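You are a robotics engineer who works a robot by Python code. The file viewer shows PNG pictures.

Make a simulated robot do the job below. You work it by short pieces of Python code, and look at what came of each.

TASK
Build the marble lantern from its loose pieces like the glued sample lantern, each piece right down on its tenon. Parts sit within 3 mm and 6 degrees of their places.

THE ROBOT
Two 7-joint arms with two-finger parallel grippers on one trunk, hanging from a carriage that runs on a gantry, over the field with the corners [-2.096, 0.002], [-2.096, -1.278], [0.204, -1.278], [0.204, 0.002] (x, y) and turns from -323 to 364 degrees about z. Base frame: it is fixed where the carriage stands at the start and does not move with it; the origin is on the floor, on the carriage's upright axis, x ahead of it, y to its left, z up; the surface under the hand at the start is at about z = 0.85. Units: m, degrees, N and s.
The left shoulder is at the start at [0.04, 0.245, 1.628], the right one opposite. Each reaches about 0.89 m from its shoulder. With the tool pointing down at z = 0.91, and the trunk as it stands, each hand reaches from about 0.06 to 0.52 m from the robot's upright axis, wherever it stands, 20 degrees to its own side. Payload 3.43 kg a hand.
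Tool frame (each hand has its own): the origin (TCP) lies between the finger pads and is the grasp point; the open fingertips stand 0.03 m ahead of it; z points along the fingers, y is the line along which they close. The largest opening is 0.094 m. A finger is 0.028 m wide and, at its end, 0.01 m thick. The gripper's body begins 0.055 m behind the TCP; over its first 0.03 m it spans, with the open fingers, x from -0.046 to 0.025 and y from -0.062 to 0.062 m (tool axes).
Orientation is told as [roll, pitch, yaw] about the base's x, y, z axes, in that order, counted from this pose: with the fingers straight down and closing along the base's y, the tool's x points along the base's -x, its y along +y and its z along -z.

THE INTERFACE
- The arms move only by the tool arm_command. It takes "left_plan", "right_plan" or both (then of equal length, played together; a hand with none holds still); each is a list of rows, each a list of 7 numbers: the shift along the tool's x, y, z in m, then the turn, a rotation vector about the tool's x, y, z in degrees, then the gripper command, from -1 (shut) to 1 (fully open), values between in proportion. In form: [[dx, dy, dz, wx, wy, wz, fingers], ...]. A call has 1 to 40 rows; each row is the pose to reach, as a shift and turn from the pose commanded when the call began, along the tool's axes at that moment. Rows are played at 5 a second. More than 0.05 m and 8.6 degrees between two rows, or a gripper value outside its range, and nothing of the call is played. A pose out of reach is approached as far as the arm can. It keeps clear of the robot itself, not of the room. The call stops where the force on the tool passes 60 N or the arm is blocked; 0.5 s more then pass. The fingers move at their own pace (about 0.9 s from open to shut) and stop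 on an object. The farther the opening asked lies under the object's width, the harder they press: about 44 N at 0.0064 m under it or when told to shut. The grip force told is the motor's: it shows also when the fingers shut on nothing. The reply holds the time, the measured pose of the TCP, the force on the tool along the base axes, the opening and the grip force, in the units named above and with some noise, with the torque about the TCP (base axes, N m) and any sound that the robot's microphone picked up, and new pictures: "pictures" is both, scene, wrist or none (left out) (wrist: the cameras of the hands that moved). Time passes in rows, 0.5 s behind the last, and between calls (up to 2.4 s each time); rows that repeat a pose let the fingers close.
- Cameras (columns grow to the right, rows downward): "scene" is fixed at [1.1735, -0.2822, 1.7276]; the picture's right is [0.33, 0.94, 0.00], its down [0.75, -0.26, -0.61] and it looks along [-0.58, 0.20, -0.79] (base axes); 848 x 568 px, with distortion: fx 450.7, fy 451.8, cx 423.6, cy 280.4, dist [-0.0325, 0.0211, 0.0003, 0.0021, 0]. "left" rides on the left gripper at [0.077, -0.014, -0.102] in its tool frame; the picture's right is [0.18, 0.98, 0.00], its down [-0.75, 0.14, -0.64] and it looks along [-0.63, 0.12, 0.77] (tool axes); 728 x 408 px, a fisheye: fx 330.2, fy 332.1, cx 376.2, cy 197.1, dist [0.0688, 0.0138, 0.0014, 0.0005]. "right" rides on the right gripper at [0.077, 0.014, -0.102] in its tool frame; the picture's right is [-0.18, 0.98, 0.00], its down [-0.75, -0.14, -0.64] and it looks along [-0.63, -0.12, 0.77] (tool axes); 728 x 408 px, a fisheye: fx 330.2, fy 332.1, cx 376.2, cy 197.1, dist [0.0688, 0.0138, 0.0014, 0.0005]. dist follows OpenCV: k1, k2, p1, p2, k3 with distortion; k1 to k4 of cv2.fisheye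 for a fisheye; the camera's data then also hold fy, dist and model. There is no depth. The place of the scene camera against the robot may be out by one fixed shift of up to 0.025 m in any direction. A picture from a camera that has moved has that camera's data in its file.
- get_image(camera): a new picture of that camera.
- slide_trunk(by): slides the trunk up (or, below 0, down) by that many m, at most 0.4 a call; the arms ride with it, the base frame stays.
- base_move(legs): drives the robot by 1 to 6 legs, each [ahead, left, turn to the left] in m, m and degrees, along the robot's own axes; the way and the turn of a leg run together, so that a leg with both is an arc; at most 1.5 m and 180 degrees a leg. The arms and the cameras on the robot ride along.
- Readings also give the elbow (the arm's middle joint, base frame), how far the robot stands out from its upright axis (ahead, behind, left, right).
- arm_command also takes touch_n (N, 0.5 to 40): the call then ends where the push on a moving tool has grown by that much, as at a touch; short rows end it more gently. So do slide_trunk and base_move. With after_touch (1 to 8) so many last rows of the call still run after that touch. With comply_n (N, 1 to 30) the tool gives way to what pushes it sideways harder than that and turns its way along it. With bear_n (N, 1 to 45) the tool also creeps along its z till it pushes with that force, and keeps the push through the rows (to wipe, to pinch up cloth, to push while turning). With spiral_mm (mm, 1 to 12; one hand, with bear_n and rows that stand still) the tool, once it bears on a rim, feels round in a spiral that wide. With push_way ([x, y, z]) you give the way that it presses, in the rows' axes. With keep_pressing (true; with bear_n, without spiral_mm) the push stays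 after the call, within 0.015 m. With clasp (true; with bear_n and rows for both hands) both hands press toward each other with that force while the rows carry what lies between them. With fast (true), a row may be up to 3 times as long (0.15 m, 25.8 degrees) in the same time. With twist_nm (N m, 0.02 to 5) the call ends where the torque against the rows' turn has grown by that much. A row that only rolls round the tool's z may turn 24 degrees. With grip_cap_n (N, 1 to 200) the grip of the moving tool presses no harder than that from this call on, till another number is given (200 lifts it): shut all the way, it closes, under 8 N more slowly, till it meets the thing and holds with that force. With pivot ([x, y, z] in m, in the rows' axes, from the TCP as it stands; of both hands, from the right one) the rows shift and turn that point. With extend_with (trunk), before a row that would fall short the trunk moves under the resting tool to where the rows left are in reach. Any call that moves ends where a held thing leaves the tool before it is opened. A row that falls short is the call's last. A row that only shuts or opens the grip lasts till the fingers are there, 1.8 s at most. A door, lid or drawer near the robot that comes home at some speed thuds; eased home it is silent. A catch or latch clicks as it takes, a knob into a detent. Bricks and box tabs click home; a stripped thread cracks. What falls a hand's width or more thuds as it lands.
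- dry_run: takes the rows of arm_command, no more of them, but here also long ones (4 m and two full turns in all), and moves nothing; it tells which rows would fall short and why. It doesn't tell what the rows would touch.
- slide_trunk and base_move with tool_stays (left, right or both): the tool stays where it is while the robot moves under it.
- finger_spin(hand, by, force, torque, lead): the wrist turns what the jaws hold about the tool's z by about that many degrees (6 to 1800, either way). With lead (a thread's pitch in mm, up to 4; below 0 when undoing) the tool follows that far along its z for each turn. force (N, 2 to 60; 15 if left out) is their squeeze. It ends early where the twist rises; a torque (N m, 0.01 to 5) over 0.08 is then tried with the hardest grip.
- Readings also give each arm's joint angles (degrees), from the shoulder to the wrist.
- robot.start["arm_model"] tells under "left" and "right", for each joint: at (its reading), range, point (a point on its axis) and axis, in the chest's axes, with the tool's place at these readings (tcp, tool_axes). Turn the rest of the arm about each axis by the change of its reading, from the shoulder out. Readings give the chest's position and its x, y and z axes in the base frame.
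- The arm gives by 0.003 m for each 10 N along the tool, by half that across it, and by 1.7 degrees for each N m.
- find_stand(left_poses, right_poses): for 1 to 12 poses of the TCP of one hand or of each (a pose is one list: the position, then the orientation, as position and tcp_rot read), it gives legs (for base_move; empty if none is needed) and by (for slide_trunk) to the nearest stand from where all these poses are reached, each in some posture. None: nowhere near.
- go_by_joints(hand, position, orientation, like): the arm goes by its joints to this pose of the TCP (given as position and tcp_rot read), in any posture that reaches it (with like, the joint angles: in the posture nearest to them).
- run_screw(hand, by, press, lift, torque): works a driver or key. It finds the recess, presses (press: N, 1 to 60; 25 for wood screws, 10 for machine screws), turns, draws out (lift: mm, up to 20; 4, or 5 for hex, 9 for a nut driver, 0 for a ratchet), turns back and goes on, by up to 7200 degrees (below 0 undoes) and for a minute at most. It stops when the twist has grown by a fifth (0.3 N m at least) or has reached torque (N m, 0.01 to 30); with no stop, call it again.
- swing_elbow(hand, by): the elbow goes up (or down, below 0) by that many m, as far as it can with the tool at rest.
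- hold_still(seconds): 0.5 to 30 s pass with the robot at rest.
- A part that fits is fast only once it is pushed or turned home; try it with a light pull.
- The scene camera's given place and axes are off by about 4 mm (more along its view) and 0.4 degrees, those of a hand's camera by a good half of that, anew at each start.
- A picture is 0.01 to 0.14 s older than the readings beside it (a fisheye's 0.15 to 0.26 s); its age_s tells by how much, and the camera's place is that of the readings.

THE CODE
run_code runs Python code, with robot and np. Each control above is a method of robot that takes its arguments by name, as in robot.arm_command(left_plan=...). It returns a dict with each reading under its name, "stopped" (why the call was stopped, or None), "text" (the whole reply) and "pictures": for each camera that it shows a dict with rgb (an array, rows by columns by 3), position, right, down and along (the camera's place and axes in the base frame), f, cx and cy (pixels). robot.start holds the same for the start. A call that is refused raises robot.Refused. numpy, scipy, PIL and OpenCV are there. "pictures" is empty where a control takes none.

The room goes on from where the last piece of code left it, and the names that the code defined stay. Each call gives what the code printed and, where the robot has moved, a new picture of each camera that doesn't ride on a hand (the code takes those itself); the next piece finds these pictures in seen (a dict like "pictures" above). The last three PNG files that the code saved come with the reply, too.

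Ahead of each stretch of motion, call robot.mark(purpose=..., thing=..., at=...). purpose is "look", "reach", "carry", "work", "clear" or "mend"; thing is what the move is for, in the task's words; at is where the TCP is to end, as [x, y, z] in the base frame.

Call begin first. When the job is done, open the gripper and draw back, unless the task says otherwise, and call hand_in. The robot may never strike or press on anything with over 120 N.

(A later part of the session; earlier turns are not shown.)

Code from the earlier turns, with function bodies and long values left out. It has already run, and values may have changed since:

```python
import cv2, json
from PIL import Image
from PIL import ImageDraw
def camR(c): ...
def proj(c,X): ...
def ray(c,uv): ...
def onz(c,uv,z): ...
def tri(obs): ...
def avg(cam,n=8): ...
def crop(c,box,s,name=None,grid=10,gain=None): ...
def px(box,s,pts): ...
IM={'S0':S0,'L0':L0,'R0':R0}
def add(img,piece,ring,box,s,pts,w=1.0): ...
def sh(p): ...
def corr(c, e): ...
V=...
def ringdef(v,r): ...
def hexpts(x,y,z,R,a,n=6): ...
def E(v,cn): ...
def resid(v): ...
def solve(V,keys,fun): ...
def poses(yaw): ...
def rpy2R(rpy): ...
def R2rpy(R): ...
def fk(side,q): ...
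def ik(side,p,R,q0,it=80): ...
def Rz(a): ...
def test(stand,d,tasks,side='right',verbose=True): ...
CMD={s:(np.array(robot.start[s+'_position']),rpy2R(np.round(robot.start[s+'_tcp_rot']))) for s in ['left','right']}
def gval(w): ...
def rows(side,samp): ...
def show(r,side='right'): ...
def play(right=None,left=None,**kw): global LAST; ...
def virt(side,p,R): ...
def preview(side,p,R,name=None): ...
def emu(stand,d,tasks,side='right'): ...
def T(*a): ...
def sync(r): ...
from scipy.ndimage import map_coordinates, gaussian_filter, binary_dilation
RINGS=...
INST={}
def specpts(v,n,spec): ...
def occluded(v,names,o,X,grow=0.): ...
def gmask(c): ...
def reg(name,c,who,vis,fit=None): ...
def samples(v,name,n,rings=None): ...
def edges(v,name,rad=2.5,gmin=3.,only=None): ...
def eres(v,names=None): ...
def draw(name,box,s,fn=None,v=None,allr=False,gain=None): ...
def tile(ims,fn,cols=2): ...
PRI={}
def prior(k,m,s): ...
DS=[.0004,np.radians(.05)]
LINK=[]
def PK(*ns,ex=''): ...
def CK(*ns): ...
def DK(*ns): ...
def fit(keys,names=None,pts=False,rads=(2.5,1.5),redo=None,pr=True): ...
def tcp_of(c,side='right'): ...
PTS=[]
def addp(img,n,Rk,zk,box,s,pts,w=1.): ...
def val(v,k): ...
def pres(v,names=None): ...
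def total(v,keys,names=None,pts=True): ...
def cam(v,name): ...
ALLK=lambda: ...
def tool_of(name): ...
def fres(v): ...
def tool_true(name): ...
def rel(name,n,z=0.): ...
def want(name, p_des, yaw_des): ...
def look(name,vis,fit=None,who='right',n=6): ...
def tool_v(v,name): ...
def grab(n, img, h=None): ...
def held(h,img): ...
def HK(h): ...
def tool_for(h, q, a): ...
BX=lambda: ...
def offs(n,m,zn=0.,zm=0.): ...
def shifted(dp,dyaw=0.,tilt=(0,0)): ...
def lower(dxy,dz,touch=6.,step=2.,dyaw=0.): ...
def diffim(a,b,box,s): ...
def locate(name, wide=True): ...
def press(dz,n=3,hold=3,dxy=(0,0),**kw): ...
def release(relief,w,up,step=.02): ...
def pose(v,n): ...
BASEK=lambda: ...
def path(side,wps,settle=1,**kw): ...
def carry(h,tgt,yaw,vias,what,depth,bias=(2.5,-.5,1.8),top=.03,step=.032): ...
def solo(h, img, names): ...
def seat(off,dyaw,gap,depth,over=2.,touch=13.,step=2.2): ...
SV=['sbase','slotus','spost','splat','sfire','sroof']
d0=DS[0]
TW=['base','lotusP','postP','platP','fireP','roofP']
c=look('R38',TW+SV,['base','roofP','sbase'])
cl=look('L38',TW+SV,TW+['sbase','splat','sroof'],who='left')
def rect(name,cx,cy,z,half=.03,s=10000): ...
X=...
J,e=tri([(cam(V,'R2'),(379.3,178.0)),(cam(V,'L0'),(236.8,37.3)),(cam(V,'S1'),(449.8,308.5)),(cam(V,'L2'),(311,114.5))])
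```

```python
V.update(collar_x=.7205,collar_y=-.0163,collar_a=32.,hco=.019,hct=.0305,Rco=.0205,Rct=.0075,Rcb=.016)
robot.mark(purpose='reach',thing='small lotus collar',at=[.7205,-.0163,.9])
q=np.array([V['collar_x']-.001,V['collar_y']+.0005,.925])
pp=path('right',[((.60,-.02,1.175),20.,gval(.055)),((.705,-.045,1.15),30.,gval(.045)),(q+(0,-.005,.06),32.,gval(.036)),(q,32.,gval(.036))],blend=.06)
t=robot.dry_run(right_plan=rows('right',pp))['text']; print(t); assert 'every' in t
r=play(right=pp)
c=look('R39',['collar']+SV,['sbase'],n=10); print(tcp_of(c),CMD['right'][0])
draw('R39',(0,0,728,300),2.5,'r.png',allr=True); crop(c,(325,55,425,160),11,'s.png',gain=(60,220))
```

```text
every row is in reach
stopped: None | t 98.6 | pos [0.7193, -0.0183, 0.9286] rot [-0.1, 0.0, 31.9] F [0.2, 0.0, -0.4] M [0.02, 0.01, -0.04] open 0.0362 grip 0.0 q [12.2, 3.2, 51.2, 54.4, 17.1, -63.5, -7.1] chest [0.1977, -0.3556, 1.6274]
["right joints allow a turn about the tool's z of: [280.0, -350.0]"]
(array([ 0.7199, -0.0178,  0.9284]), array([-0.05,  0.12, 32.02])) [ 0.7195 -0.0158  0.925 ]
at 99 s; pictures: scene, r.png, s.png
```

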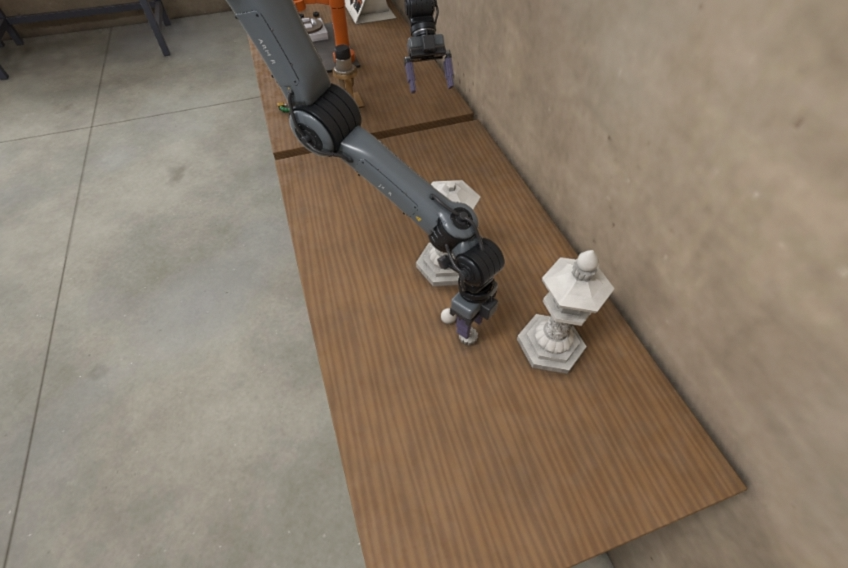

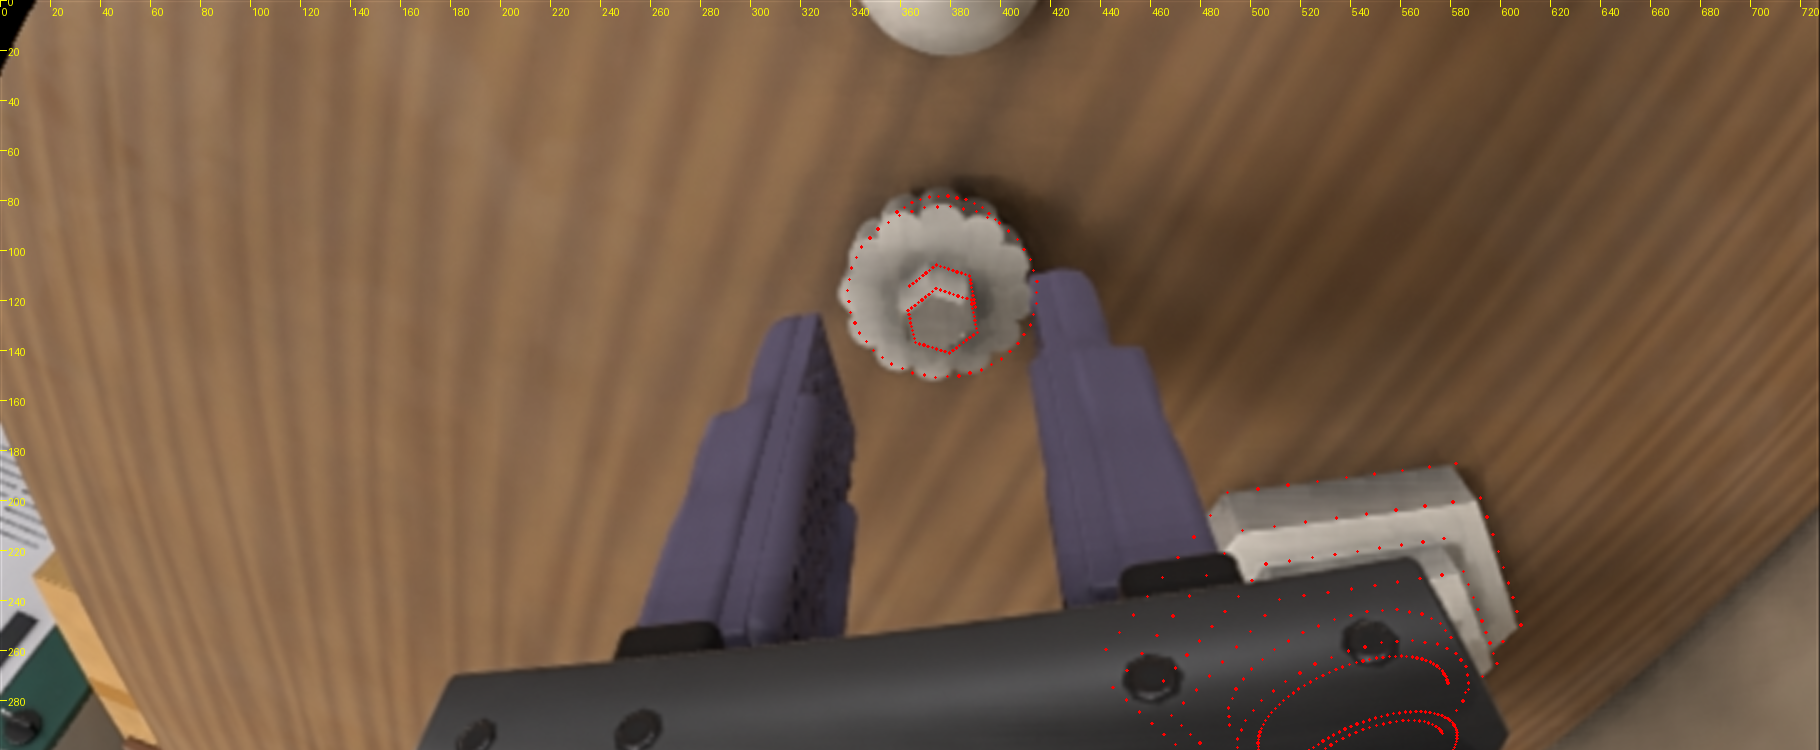

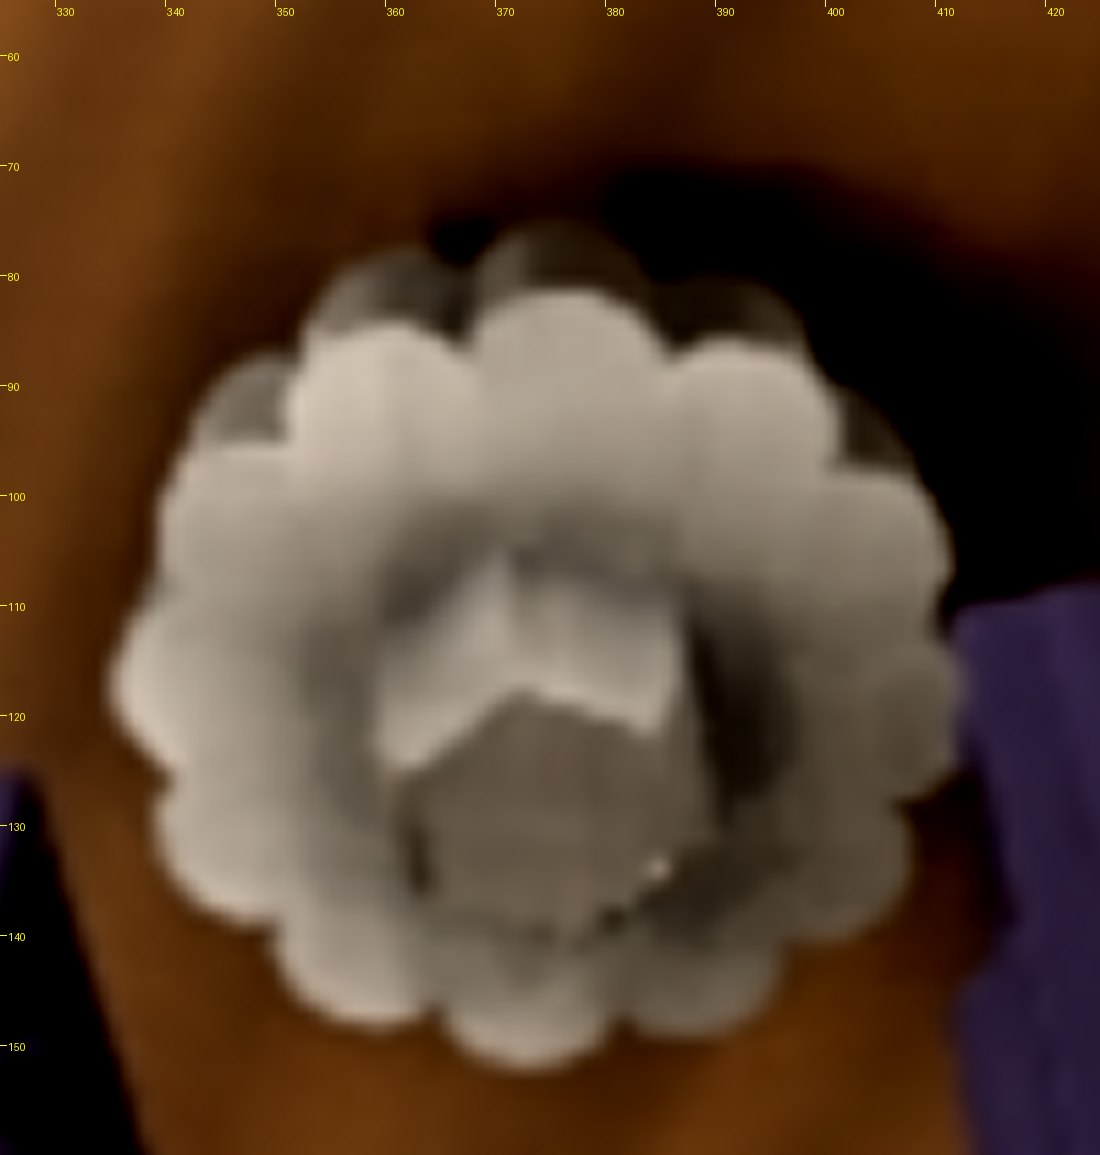

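```python
def pres(v,names=None):
    out=[np.zeros(0)];C={}
    for img,n,Rk,zk,uv,w in PTS:
        if names and img not in names: continue
        if img not in C: C[img]=cam(v,img)
        m,ph=(14,v['gph']) if Rk=='Rcg' else (6,0)
        p,Rm=pose(v,n); q=proj(C[img],hexpts(0,0,val(v,zk),val(v,Rk),ph,m)@Rm.T+p)-uv
        out.append(q[np.argmin((q**2).sum(1))]*w/.4)
    return np.concatenate(out)
V.update(Rcg=.0185,gph=0.,Rctc=.0062,collar_x=.7195,collar_y=-.0175)
b=(325,55)
addp('R39','collar','Rctc','hct',b,11,[(522,688),(408,772),(432,895),(565,945),(672,860),(648,735)],.7)
addp('R39','collar','Rct','hco',b,11,[(505,540),(383,635),(678,605)],.4)
addp('R39','collar','Rcg','hco',b,11,[(470,345),(665,358),(838,468),(897,800),(780,940),(618,1018),(437,1003),(275,915),(178,778),(160,592),(288,440)])
RINGS['collar']=[]
PRI['hco']=(.019,.0007); PRI['hct']=(.0305,.001); LINK[5]=lambda v:((v['hct']-v['hco'])-.0115)/.0007
_samples=samples
def samples(v,name,n,rings=None):
    if not RINGS[INST[n]]: return np.zeros((0,4)),None,None,None
    return _samples(v,name,n,rings)
sd=fit(PK('collar')+['Rcg','gph','Rctc','Rct','hco','hct']+DK('R39'),names=['R39'],rads=(2.5,1.5))
print(np.round(pres(V,['R39'])*.4,1),rel('R39','collar',V['hco']),V['gph'])
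def unwrap(name,x,y,z0,z1,r0,r1,a0,a1,s=5):
    c=cam(V,name); A=np.radians(np.arange(a0,a1,1/s)); T_=np.linspace(1,0,160)
    Rr=(r0+(r1-r0)*T_)[:,None]; Z=(z0+(z1-z0)*T_)[:,None]+V['zt']+0*A
    X=np.stack([x+Rr*np.cos(A),y+Rr*np.sin(A),Z],2); q=proj(c,X.reshape(-1,3)).reshape(160,-1,2).astype(np.float32)
    a=cv2.remap(np.float32(IM[name]['rgb']),q[...,0],q[...,1],cv2.INTER_CUBIC); a=(a-80)*255/150
    im=Image.fromarray(np.uint8(np.clip(a,0,255))); d=ImageDraw.Draw(im)
    for t in range(int(a0),int(a1),10): d.line([((t-a0)*s,0),((t-a0)*s,8)],fill='red'); d.text(((t-a0)*s+2,8),str(t),fill='red')
    return im
zc=V['zrfb']+V['hru']
tile([unwrap('R0',V['sample_x'],V['sample_y'],zc,zc+.019,.016,.019,120,400),unwrap('S1',V['sample_x'],V['sample_y'],zc,zc+.019,.016,.019,120,400),
      unwrap('R0',V['sample_x'],V['sample_y'],.04,.0595,.039,.028,120,400),unwrap('L0',V['sample_x'],V['sample_y'],.04,.0595,.039,.028,120,400),
      unwrap('R11',V['lotusP_x'],V['lotusP_y'],.04,.0595,.039,.028,135,415),unwrap('R3',V['lotus_x'],V['lotus_y'],.0095,.029,.039,.028,118,398)],'s.png',cols=1)
```

```text
{'collar_x': (720.17, 0.45), 'collar_y': (-17.15, 0.5), 'collar_a': (30.48, 1.02), 'Rcg': (18.66, 0.17), 'gph': (-363.45, 1125.58), 'Rctc': (6.54, 0.14), 'Rct': (8.19, 0.34), 'hco': (18.66, 0.64), 'hct': (31.52, 0.65)}
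rms px {'R39': 0.36}
[-0.2 -0.  -0.  -0.1  0.1 -0.1 -0.1 -0.5  0.1 -0.   0.3 -0.   0.4 -0.
  0.1  0.1 -0.1 -0.4  1.  -1.  -0.5 -1.  -2.4 -3.4 -3.   5.4 -2.8  2.1
 -1.8 -0.4  0.1  0.1  1.9  1.8  1.7  3.5  0.2  7.   2.6 -3.9] (array([ 7.700e-01,  1.000e-02, -5.892e+01]), np.float64(-1.55), array([-0.05,  0.1 , 32.03])) -0.3634504786354828
at 99 s; pictures: s.png
```

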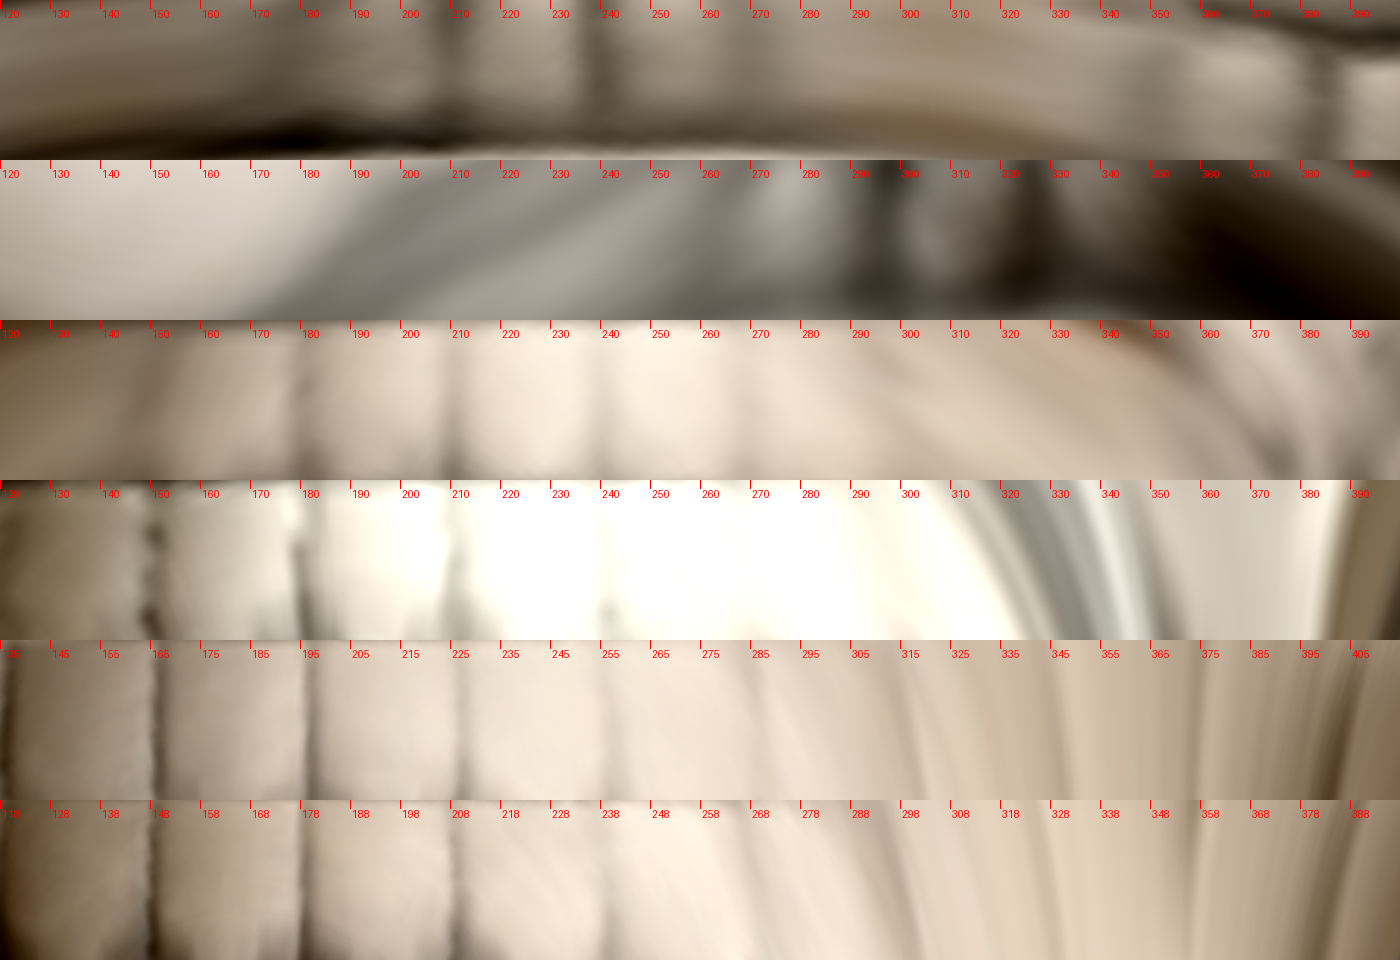

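```python
def pres(v,names=None):
    out=[np.zeros(0)];C={}
    for img,n,Rk,zk,uv,w in PTS:
        if names and img not in names: continue
        if img not in C: C[img]=cam(v,img)
        p,Rm=pose(v,n); q=proj(C[img],hexpts(0,0,val(v,zk),val(v,Rk),0,12 if Rk=='Rcg' else 6)@Rm.T+p)-uv
        out.append(q[np.argmin((q**2).sum(1))]*w/.4)
    return np.concatenate(out)
sd=fit(PK('collar')+['Rcg','Rctc','Rct','hco','hct']+DK('R39'),names=['R39'],rads=(1.5,))
o=rel('R39','collar',V['hco']); print(np.round(pres(V,['R39'])*.4,1),o)
assert np.abs(pres(V,['R39'])*.4).max()<2.5
p,R=want('R39',(V['collar_x'],V['collar_y'],V['zt']+V['hco']+.0315),V['collar_a'])
r=play(right=path('right',[(p,R,gval(.026))],step=.010))
c=look('R40',['collar']+SV,['sbase'],n=8); print(tcp_of(c),CMD['right'][0])
draw('R40',(315,80,435,210),9,'r.png',allr=True,gain=(40,220))
```

```text
{'collar_x': (720.38, 0.42), 'collar_y': (-16.96, 0.49), 'collar_a': (33.03, 0.25), 'Rcg': (18.49, 0.12), 'Rctc': (6.56, 0.14), 'Rct': (8.4, 0.33), 'hco': (18.82, 0.61), 'hct': (31.03, 0.6)}
rms px {'R39': 0.33}
[-0.6  0.1 -0.1  0.2  0.4  0.2  0.4 -0.5  0.3 -0.3  0.2 -0.3  0.1  0.1
 -0.1  0.5 -0.1 -0.4 -0.7  0.3  0.3  0.2 -0.2 -0.2 -0.1  0.5  0.4  0.3
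 -0.1 -0.3 -0.5  0.3 -0.2  0.2  0.1 -0.9  1.8 -0.  -0.5 -0.4] (array([  1.03,   0.18, -58.79]), np.float64(1.0), array([-0.04,  0.12, 32.03]))
stopped: None | t 100.1 | pos [0.7217, -0.0183, 0.9012] rot [0.0, 0.1, 33.1] F [-0.6, 0.0, 1.4] M [0.02, 0.06, 0.01] open 0.0264 grip 0.6 q [14.7, 6.7, 52.4, 43.4, 14.1, -56.9, -6.1] chest [0.1977, -0.3556, 1.6275]
["right joints allow a turn about the tool's z of: [280.0, -360.0]"]
(array([ 0.7213, -0.0186,  0.9011]), array([-0.05,  0.08, 33.1 ])) [ 0.72053222 -0.01562273  0.89770503]
at 100 s; pictures: scene, r.png
```

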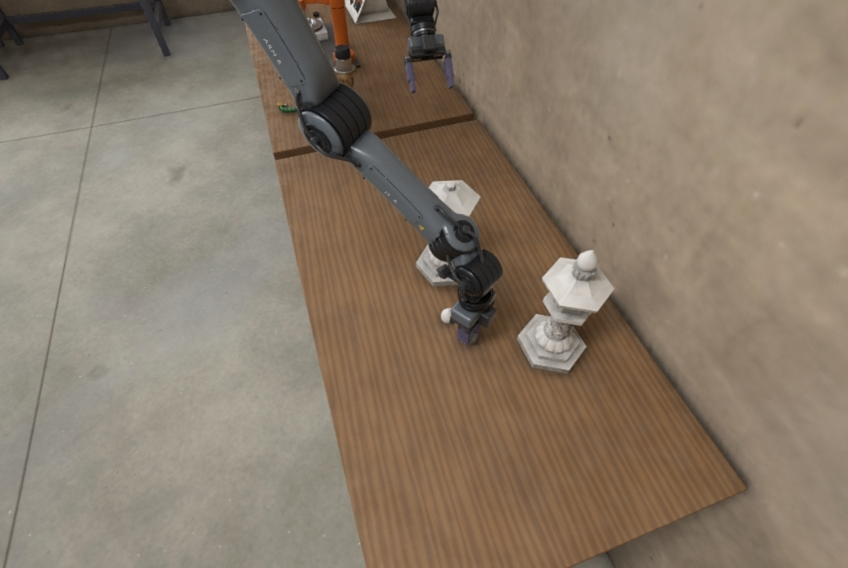

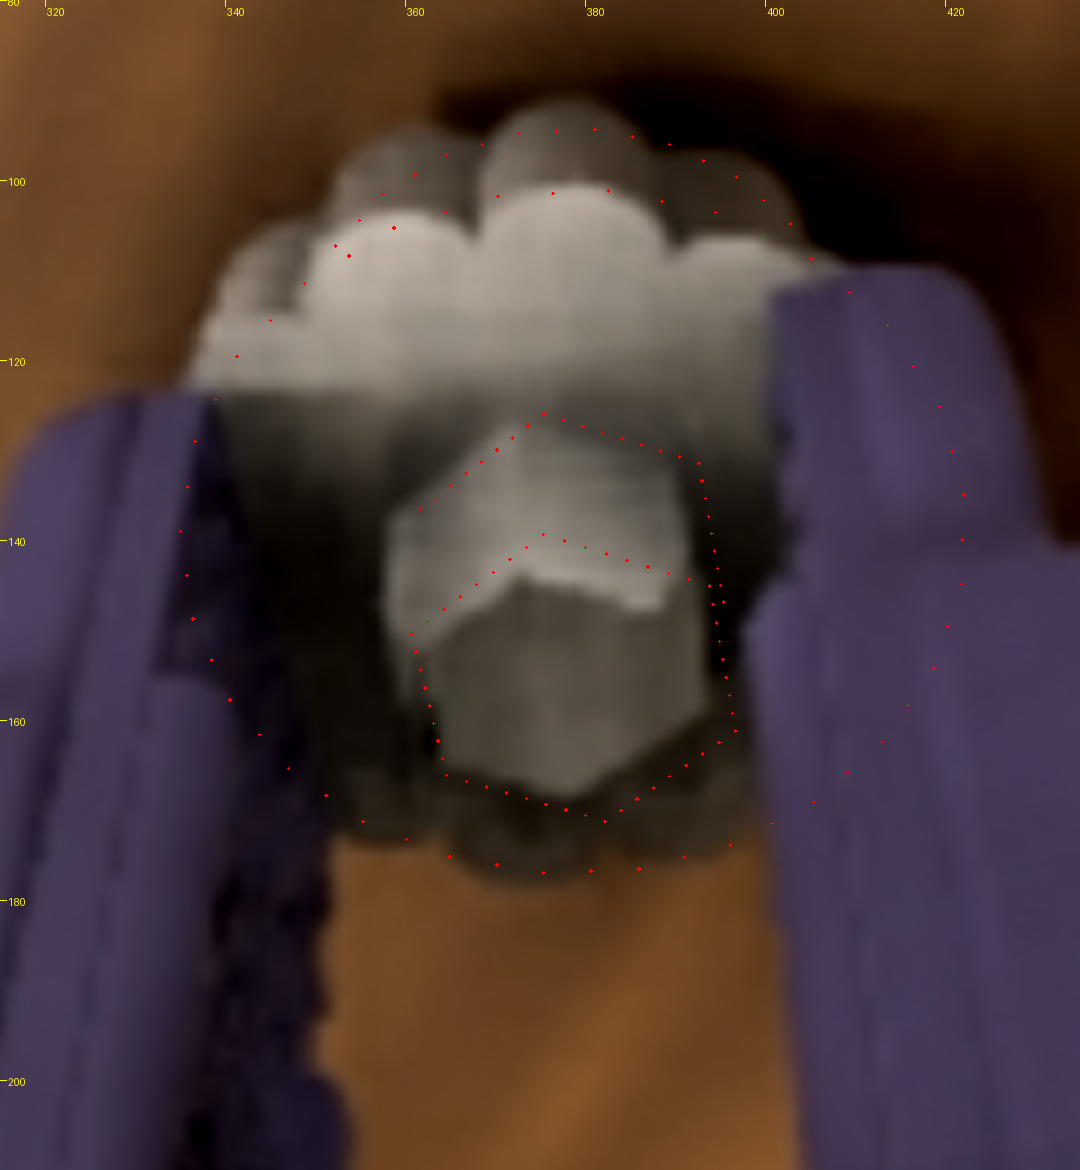

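```python
b=(315,80)
addp('R40','collar','Rctc','hct',b,9,[(522,578),(430,650),(445,765),(570,797),(690,712),(662,610)],.6)
addp('R40','collar','Rcg','hco',b,9,[(475,243),(672,258),(300,318),(440,843),(605,858)],.8)
sd=fit(PK('collar')+['Rcg','Rctc','hco','hct']+DK('R39','R40'),names=['R39','R40'],rads=(2.5,1.5))
print(np.round(pres(V,['R40'])*.4,1),rel('R40','collar',V['hco']))
r=play(right=[(*CMD['right'],-1.)]); grab('collar','R40')
c=look('R41',[held('collarH','R41')],n=8)
draw('R41',(315,80,435,210),9,'r.png',allr=True,gain=(40,220))
```

```text
{'collar_x': (720.55, 0.4), 'collar_y': (-17.3, 0.42), 'collar_a': (33.13, 0.2), 'Rcg': (18.54, 0.11), 'Rctc': (6.61, 0.11), 'hco': (19.0, 0.59), 'hct': (30.91, 0.56)}
rms px {'R39': 0.38, 'R40': 0.36}
[ 0.1 -0.3 -0.7  0.1  0.2 -0.1  0.2  0.1 -1.   1.  -0.6  0.2  0.3 -0.1
  0.2 -0.2  0.4  0.2 -0.2 -0.3  0.5 -0.7] (array([ -0.13,   0.59, -31.34]), np.float64(0.03), array([-3.000e-02,  9.000e-02,  3.309e+01]))
stopped: None | t 101.7 | pos [0.7217, -0.0181, 0.9014] rot [0.0, 0.1, 33.1] F [-0.4, 1.0, 0.9] M [0.01, 0.03, 0.01] open 0.0131 grip 43.4 q [14.7, 6.7, 52.4, 43.5, 14.1, -56.9, -6.1] chest [0.1977, -0.3555, 1.6274]
["right joints allow a turn about the tool's z of: [280.0, -360.0]"]
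collarH [  0.29   0.6  -50.34] 0.03 [ 0.03 -0.09  0.  ]
at 102 s; pictures: scene, r.png
```

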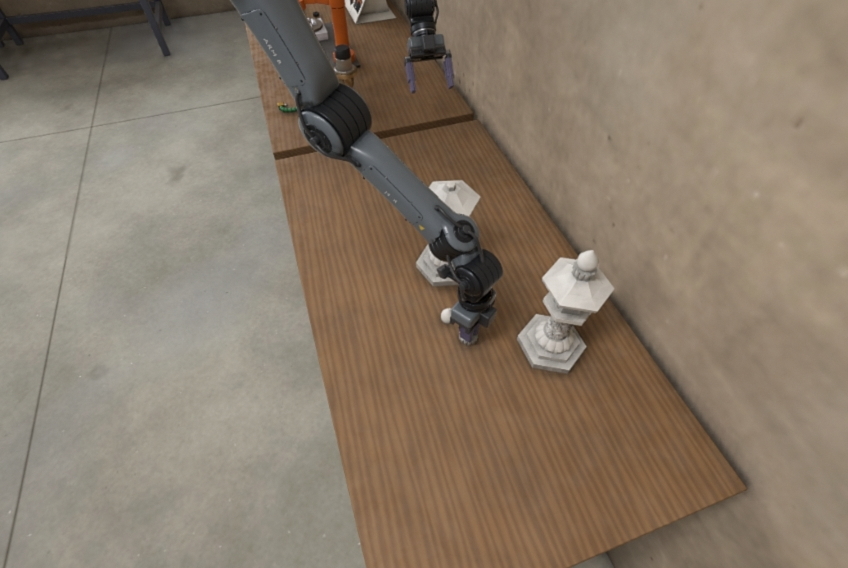

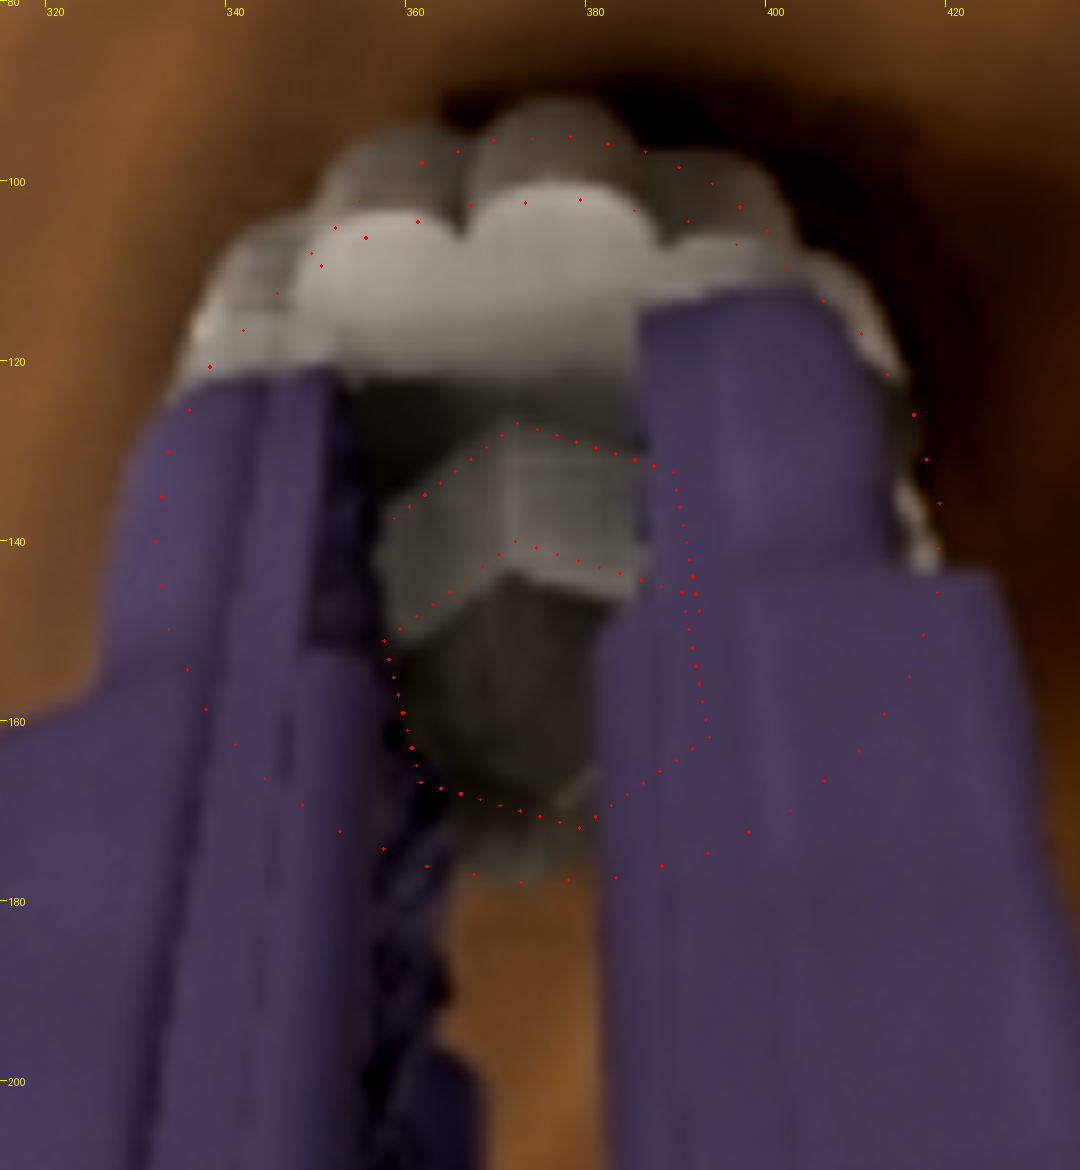

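```python
addp('R41','collarH@R41','Rcg','hco',(315,80),9,[(462,238),(660,247)],1.)
addp('R41','collarH@R41','Rctc','hct',(315,80),9,[(513,572)],.6)
keys=['collarH_x','collarH_y']; solve(V,keys,lambda v:pres(v,['R41'])); print([V[k] for k in keys],np.round(pres(V,['R41'])*.4,1))
tgt=np.array([V['roofP_x']-.0006,V['roofP_y']-.0003,V['zt']+V['roofP_z']+V['hrt']+.006])
p0=CMD['right'][0]
r=carry('collarH',tgt,15.3,[(p0+(0,-.004,.09),None),((.695,-.04,1.185),rpy2R([0,0,24]))],'small lotus collar onto the roof',.018,bias=(-1.,-2.,2.),top=.02,step=.036)
c=look('R42',[held('collarH','R42')]+TW+SV,['roofP','base','sbase'],n=8); print(tcp_of(c),CMD['right'][0]); locate('R42')
cl=look('L42',TW+['collarH@R42']+SV,TW+['sbase','splat','sroof'],who='left'); locate('L42',False)
print(offs('collarH@R42','roofP',0,V['hrt']))
tile([draw('R42',(290,20,460,200),6,allr=True),draw('L42',(265,175,350,255),12,allr=True)],'r.png')
```

```text
[np.float64(-0.00014667580834936772), np.float64(-2.9509601060483505e-05)] [ 0.2 -0.2  0.   0.3 -0.3 -0.2]
[0.5025 0.0124 1.1718] [-0.03  0.09 15.27]
every row is in reach 17
stopped: None | t 105.5 | pos [0.5045, 0.0105, 1.1712] rot [-0.3, 0.0, 15.4] F [-0.2, -0.4, -0.3] M [-0.01, 0.0, -0.01] open 0.0131 grip 43.8 q [-10.0, 8.7, -0.2, 115.6, 28.6, -107.9, 50.2] chest [0.1977, -0.3556, 1.6278]
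["right joints allow a turn about the tool's z of: [140.0, -40.0]"]
(array([0.5055, 0.0129, 1.1717]), array([-0.28,  0.04, 15.45])) [0.50351265 0.01443689 1.16982491]
R42 score 111.1 d [-0.44 -1.73  0.43  1.74  0.47 -0.26]
L42 score 350.3 d [ 0.78 -0.76 -1.24 -0.45 -1.13  0.67]
(array([ 1.75, -0.6 ,  4.59]), np.float64(0.01), array([-0.21,  0.23]))
at 106 s; pictures: scene
```

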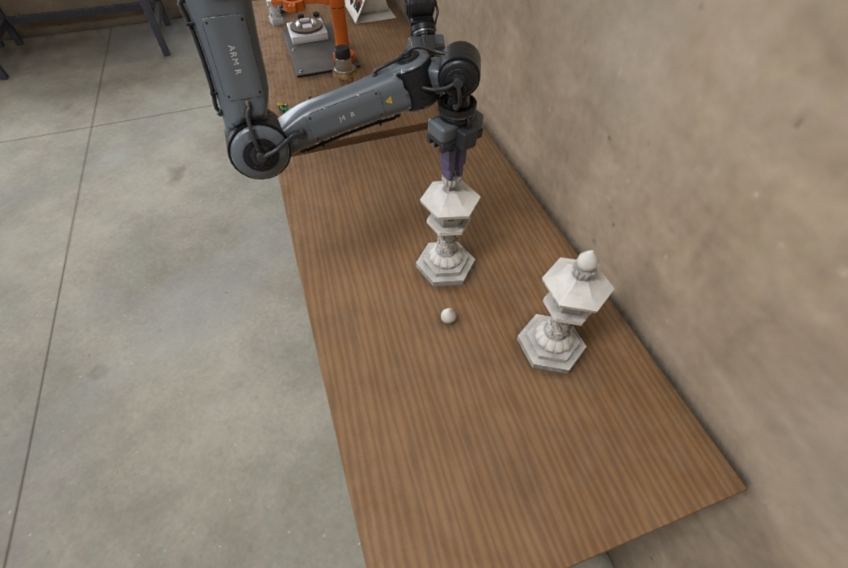

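View /workdir/runs/start0/r.png

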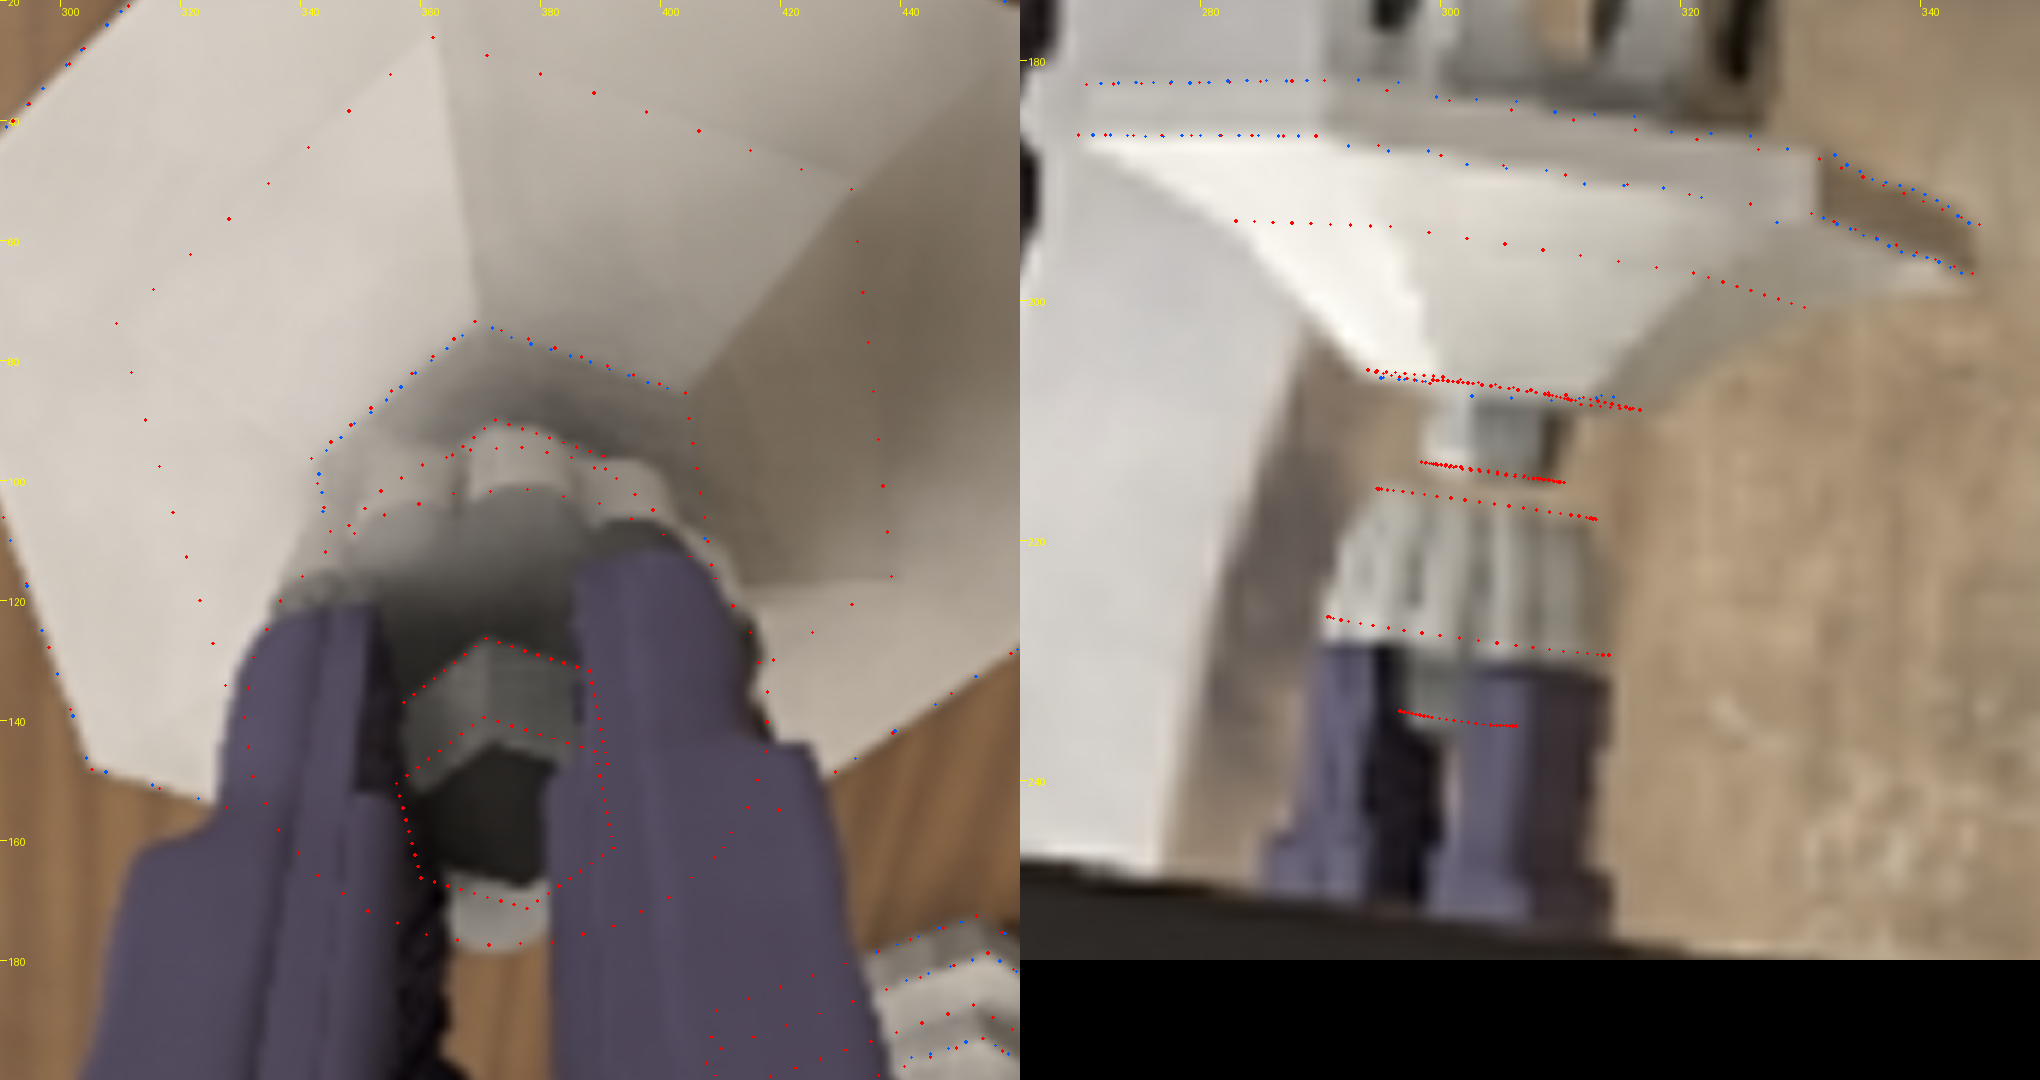

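```python
def zprofile(name,x,y,z0,z1,offs_,r=0.):
    # brightness along vertical lines on the near side of an upright piece, seen from picture name
    c=cam(V,name); u=np.array([x,y])-c['position'][:2]; u/=np.linalg.norm(u); w=np.array([-u[1],u[0]]); zz=np.arange(z0,z1,.0001); out=[]
    for o in offs_:
        back=np.sqrt(max(r*r-o*o,0)); q=proj(c,np.c_[np.tile(np.array([x,y])+w*o-u*back,(len(zz),1)),zz+V['zt']])
        out.append(map_coordinates(np.float32(IM[name]['rgb']).mean(2),[q[:,1],q[:,0]],order=3))
    return zz,np.array(out)
def zedges(name,x,y,z0,z1,offs_,r=0.,k=1):
    zz,P_=zprofile(name,x,y,z0,z1,offs_,r); res=[]
    for p_ in P_:
        g=np.abs(p_[10:]-p_[:-10]); pk=[i for i in range(1,len(g)-1) if g[i]>=g[i-1] and g[i]>g[i+1]]; pk=sorted(pk,key=lambda i:-g[i])[:k]
        res.append([(round(zz[i+5]*1000,1),int(g[i])) for i in sorted(pk)])
    return res
x,y=V['roofP_x'],V['roofP_y']
print('roof flat',zedges('L42',x,y,.248,.260,[-.015,-.012,0,.004,.012,.015]))
print('tenon top / collar bottom',zedges('L42',x,y,.260,.276,[-.013,-.005,0,.004,.007,.012],k=2))
print('collar top',zedges('L42',x,y,.283,.298,[-.017,-.014,-.011,.008,.012,.016],r=.02))
print('L38 tenon top',zedges('L38',x,y,.260,.276,[-.005,0,.003,.006]),'fingertips',zedges('L38',x,y,.28,.30,[-.038,-.035,.034,.038]))
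print('model: flat',V['roofP_z']+V['hru'],'tenon',V['roofP_z']+V['hrt'],'collar',pose(V,'collarH@R42')[0][2]-V['zt'],'tcp',tool_v(V,'R42')[0][2]-V['zt'],tool_v(V,'R38')[0][2]-V['zt'])
xs,ys=V['sample_x'],V['sample_y']
print('sample collar bottom',zedges('L42',xs,ys,.247,.262,[-.012,-.006,0,.006],r=.018),'top',zedges('L42',xs,ys,.268,.284,[-.012,-.006,0,.006],r=.02))
crop(IM['L42'],(280,200,330,245),22,'l.png',grid=5)
```

```text
roof flat [[(np.float64(253.7), 43)], [(np.float64(253.4), 31)], [(np.float64(254.3), 24)], [(np.float64(253.8), 24)], [(np.float64(252.7), 21)], [(np.float64(254.7), 9)]]
tenon top / collar bottom [[(np.float64(265.1), 1), (np.float64(268.9), 13)], [(np.float64(262.3), 15), (np.float64(265.0), 15)], [(np.float64(266.9), 14), (np.float64(269.3), 7)], [(np.float64(266.2), 16), (np.float64(273.6), 6)], [(np.float64(265.8), 32), (np.float64(268.4), 13)], [(np.float64(270.2), 13), (np.float64(272.7), 6)]]
collar top [[(np.float64(291.2), 44)], [(np.float64(290.8), 61)], [(np.float64(290.4), 62)], [(np.float64(290.3), 27)], [(np.float64(290.0), 30)], [(np.float64(290.4), 18)]]
L38 tenon top [[(np.float64(264.9), 19)], [(np.float64(266.9), 8)], [(np.float64(266.7), 6)], [(np.float64(265.9), 17)]] fingertips [[(np.float64(286.5), 32)], [(np.float64(286.6), 9)], [(np.float64(287.9), 46)], [(np.float64(287.5), 30)]]
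model: flat 0.253173308359889 tenon 0.2649956178053533 collar 0.269581041466753 tcp 0.31992007192919525 0.31735712316949205
sample collar bottom [[(np.float64(254.7), 17)], [(np.float64(254.7), 28)], [(np.float64(254.1), 29)], [(np.float64(253.4), 24)]] top [[(np.float64(279.1), 6)], [(np.float64(273.0), 6)], [(np.float64(279.7), 7)], [(np.float64(275.8), 12)]]
at 106 s; pictures: l.png
```

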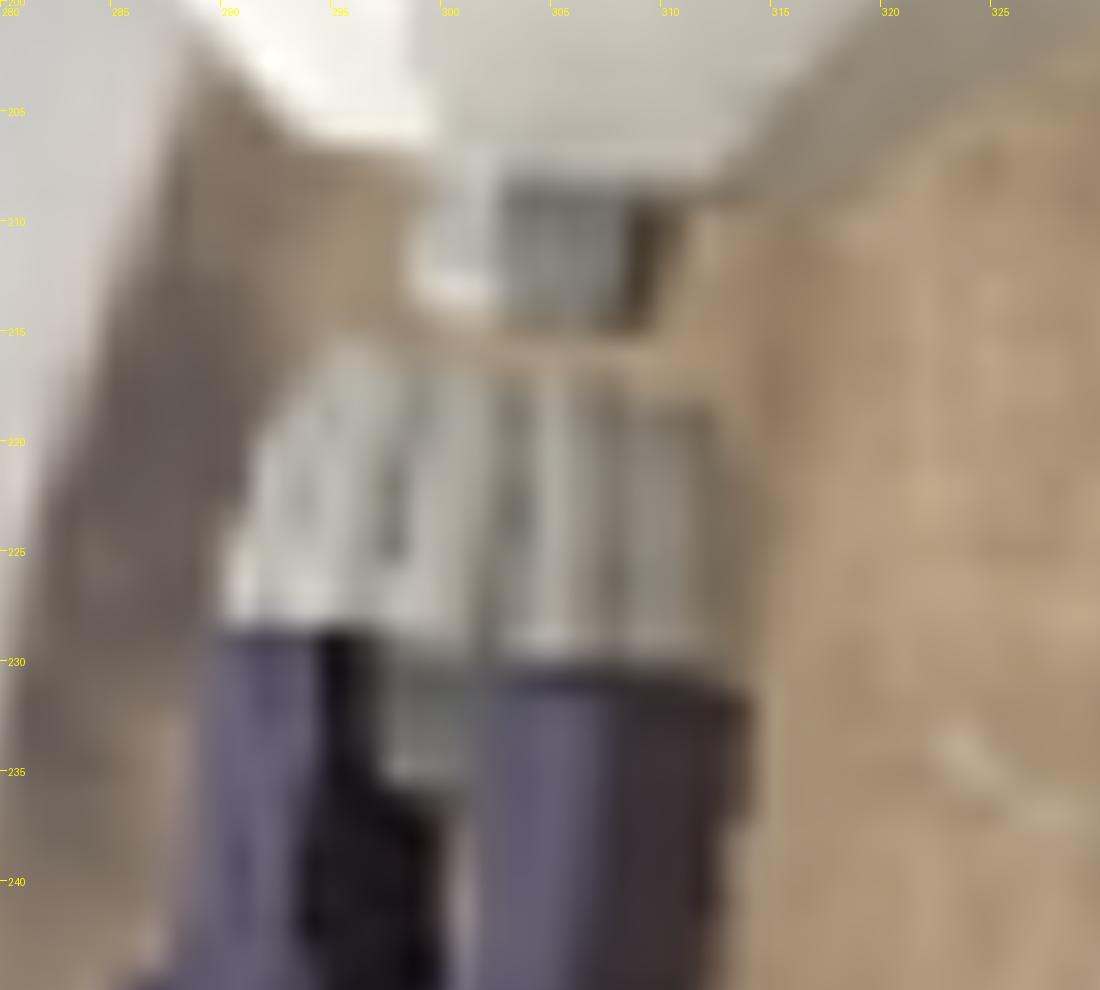

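```python
V.update(hco=.0208,hct=.0328,hru=.0344,hrt=.0464); PRI['hco']=(.0208,.0003); PRI['hct']=(.0328,.0005)
sd=fit(PK('collar')+['Rcg','Rctc','Rct','hco','hct']+DK('R39','R40'),names=['R39','R40'],rads=(1.5,))
grab('collar','R40')
addp('R42','collarH@R42','Rcg','hco',(290,20),6,[(466,518),(594,527)],.3)
keys=['collarH_x','collarH_y']; solve(V,keys,lambda v:pres(v,['R41'])); print([V[k] for k in keys],np.round(pres(V,['R41'])*.4,1),np.round(pres(V,['R42'])*.4,1))
locate('R42',False)
print(offs('collarH@R42','roofP',0,V['hrt']))
print(zedges('L42',x,y,.283,.298,[-.014],r=.02), pose(V,'collarH@R42')[0][2]-V['zt']+V['hco'])
diffim(IM['R41'],IM['R42'],(315,80,435,210),7).save('r.png')
```

```text
{'collar_x': (719.67, 0.31), 'collar_y': (-17.68, 0.41), 'collar_a': (33.12, 0.2), 'Rcg': (18.32, 0.09), 'Rctc': (6.53, 0.11), 'Rct': (8.33, 0.33), 'hco': (20.86, 0.27), 'hct': (32.67, 0.29)}
rms px {'R39': 0.38, 'R40': 0.19}
collarH [ -0.74   0.79 -50.41] 0.03 [ 0.04 -0.09  0.  ]
[np.float64(-0.001153803341035127), np.float64(0.0001661492320062646)] [ 0.2 -0.2  0.   0.3 -0.3 -0.2] [-0.4 -0.  -0.2 -0. ]
R42 score 113.4 d [-0.43 -1.63  0.43  1.53  0.48 -0.24]
(array([ 0.77, -0.67,  3.96]), np.float64(0.0), array([-0.19,  0.23]))
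[[(np.float64(290.8), 61)]] 0.29042065393400746
at 106 s; pictures: r.png
```

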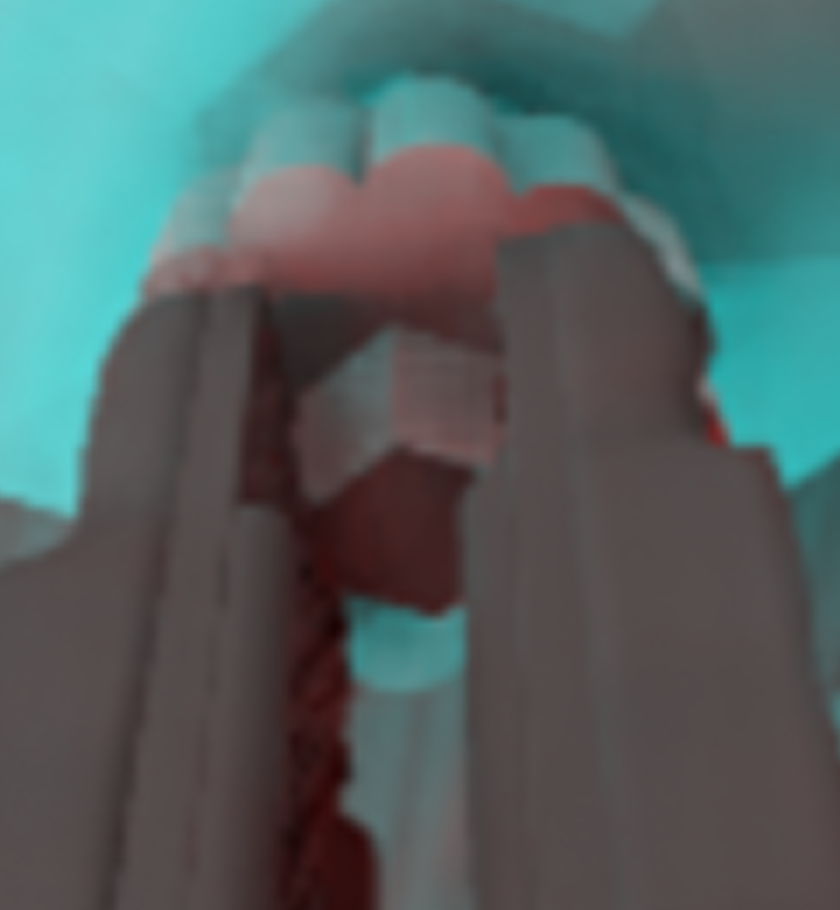

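```python
r=seat((1.3,-.35),0.,3.9,12.0,over=1.6,touch=10.)
c=look('R43',[held('collarH','R43')]+TW+SV,['roofP','base','sbase'],n=8); print(tcp_of(c),CMD['right'][0]); locate('R43')
cl=look('L43',TW+['collarH@R43']+SV,TW+['sbase','splat','sroof'],who='left'); locate('L43',False)
print(offs('collarH@R43','roofP',0,V['hru']))
print('collar top',zedges('L43',x,y,.268,.283,[-.017,-.014,-.011,.008,.012,.016],r=.02))
tile([draw('R43',(290,20,460,200),5,allr=False),crop(cl,(265,175,350,255),11)],'r.png')
```

```text
stopped: None | t 108.3 | pos [0.5028, 0.0122, 1.1563] rot [-0.2, -0.3, 15.4] F [1.0, 0.6, 2.4] M [0.04, -0.06, -0.02] open 0.0131 grip 44.6 q [-10.3, 7.6, -0.2, 113.6, 28.8, -105.1, 49.6] chest [0.1979, -0.3555, 1.6278]
["right joints allow a turn about the tool's z of: [140.0, -50.0]"]
(array([0.5025, 0.0117, 1.1568]), array([-0.33, -0.15, 15.33])) [0.50197265 0.01406689 1.15232491]
R43 score 107.9 d [ 1.08 -0.71  1.88 -0.12 -1.04  0.31]
L43 score 346.7 d [ 0.67 -0.62 -1.35 -0.54 -1.35  0.39]
(array([-0.84, -0.07,  0.37]), np.float64(-0.04), array([-0.3 ,  0.19]))
collar top [[(np.float64(274.5), 39)], [(np.float64(274.4), 34)], [(np.float64(275.6), 51)], [(np.float64(275.8), 18)], [(np.float64(275.4), 38)], [(np.float64(275.3), 15)]]
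Traceback (most recent call last):
  File "code69", line 7, in <module>
    tile([draw('R43',(290,20,460,200),5,allr=False),crop(cl,(265,175,350,255),11)],'r.png')
          ~~~~^^^^^^^^^^^^^^^^^^^^^^^^^^^^^^^^^^^^^
  File "code13", line 85, in draw
    X=specpts(v,n,sp); q=(proj(c,X[~occluded(v,SCENE[name][0],c['position'],X)])-box[:2])*s
  File "code13", line 19, in specpts
    S=np.array(MOD[INST[n]](v),float); s=S[spec[:,0].astype(int)]; k=spec[:,2]; t=spec[:,3]; h=spec[:,1]
                                           ~~~~^^^^^
IndexError: too many indices for array: array is 1-dimensional, but 2 were indexed
at 108 s; pictures: scene
```

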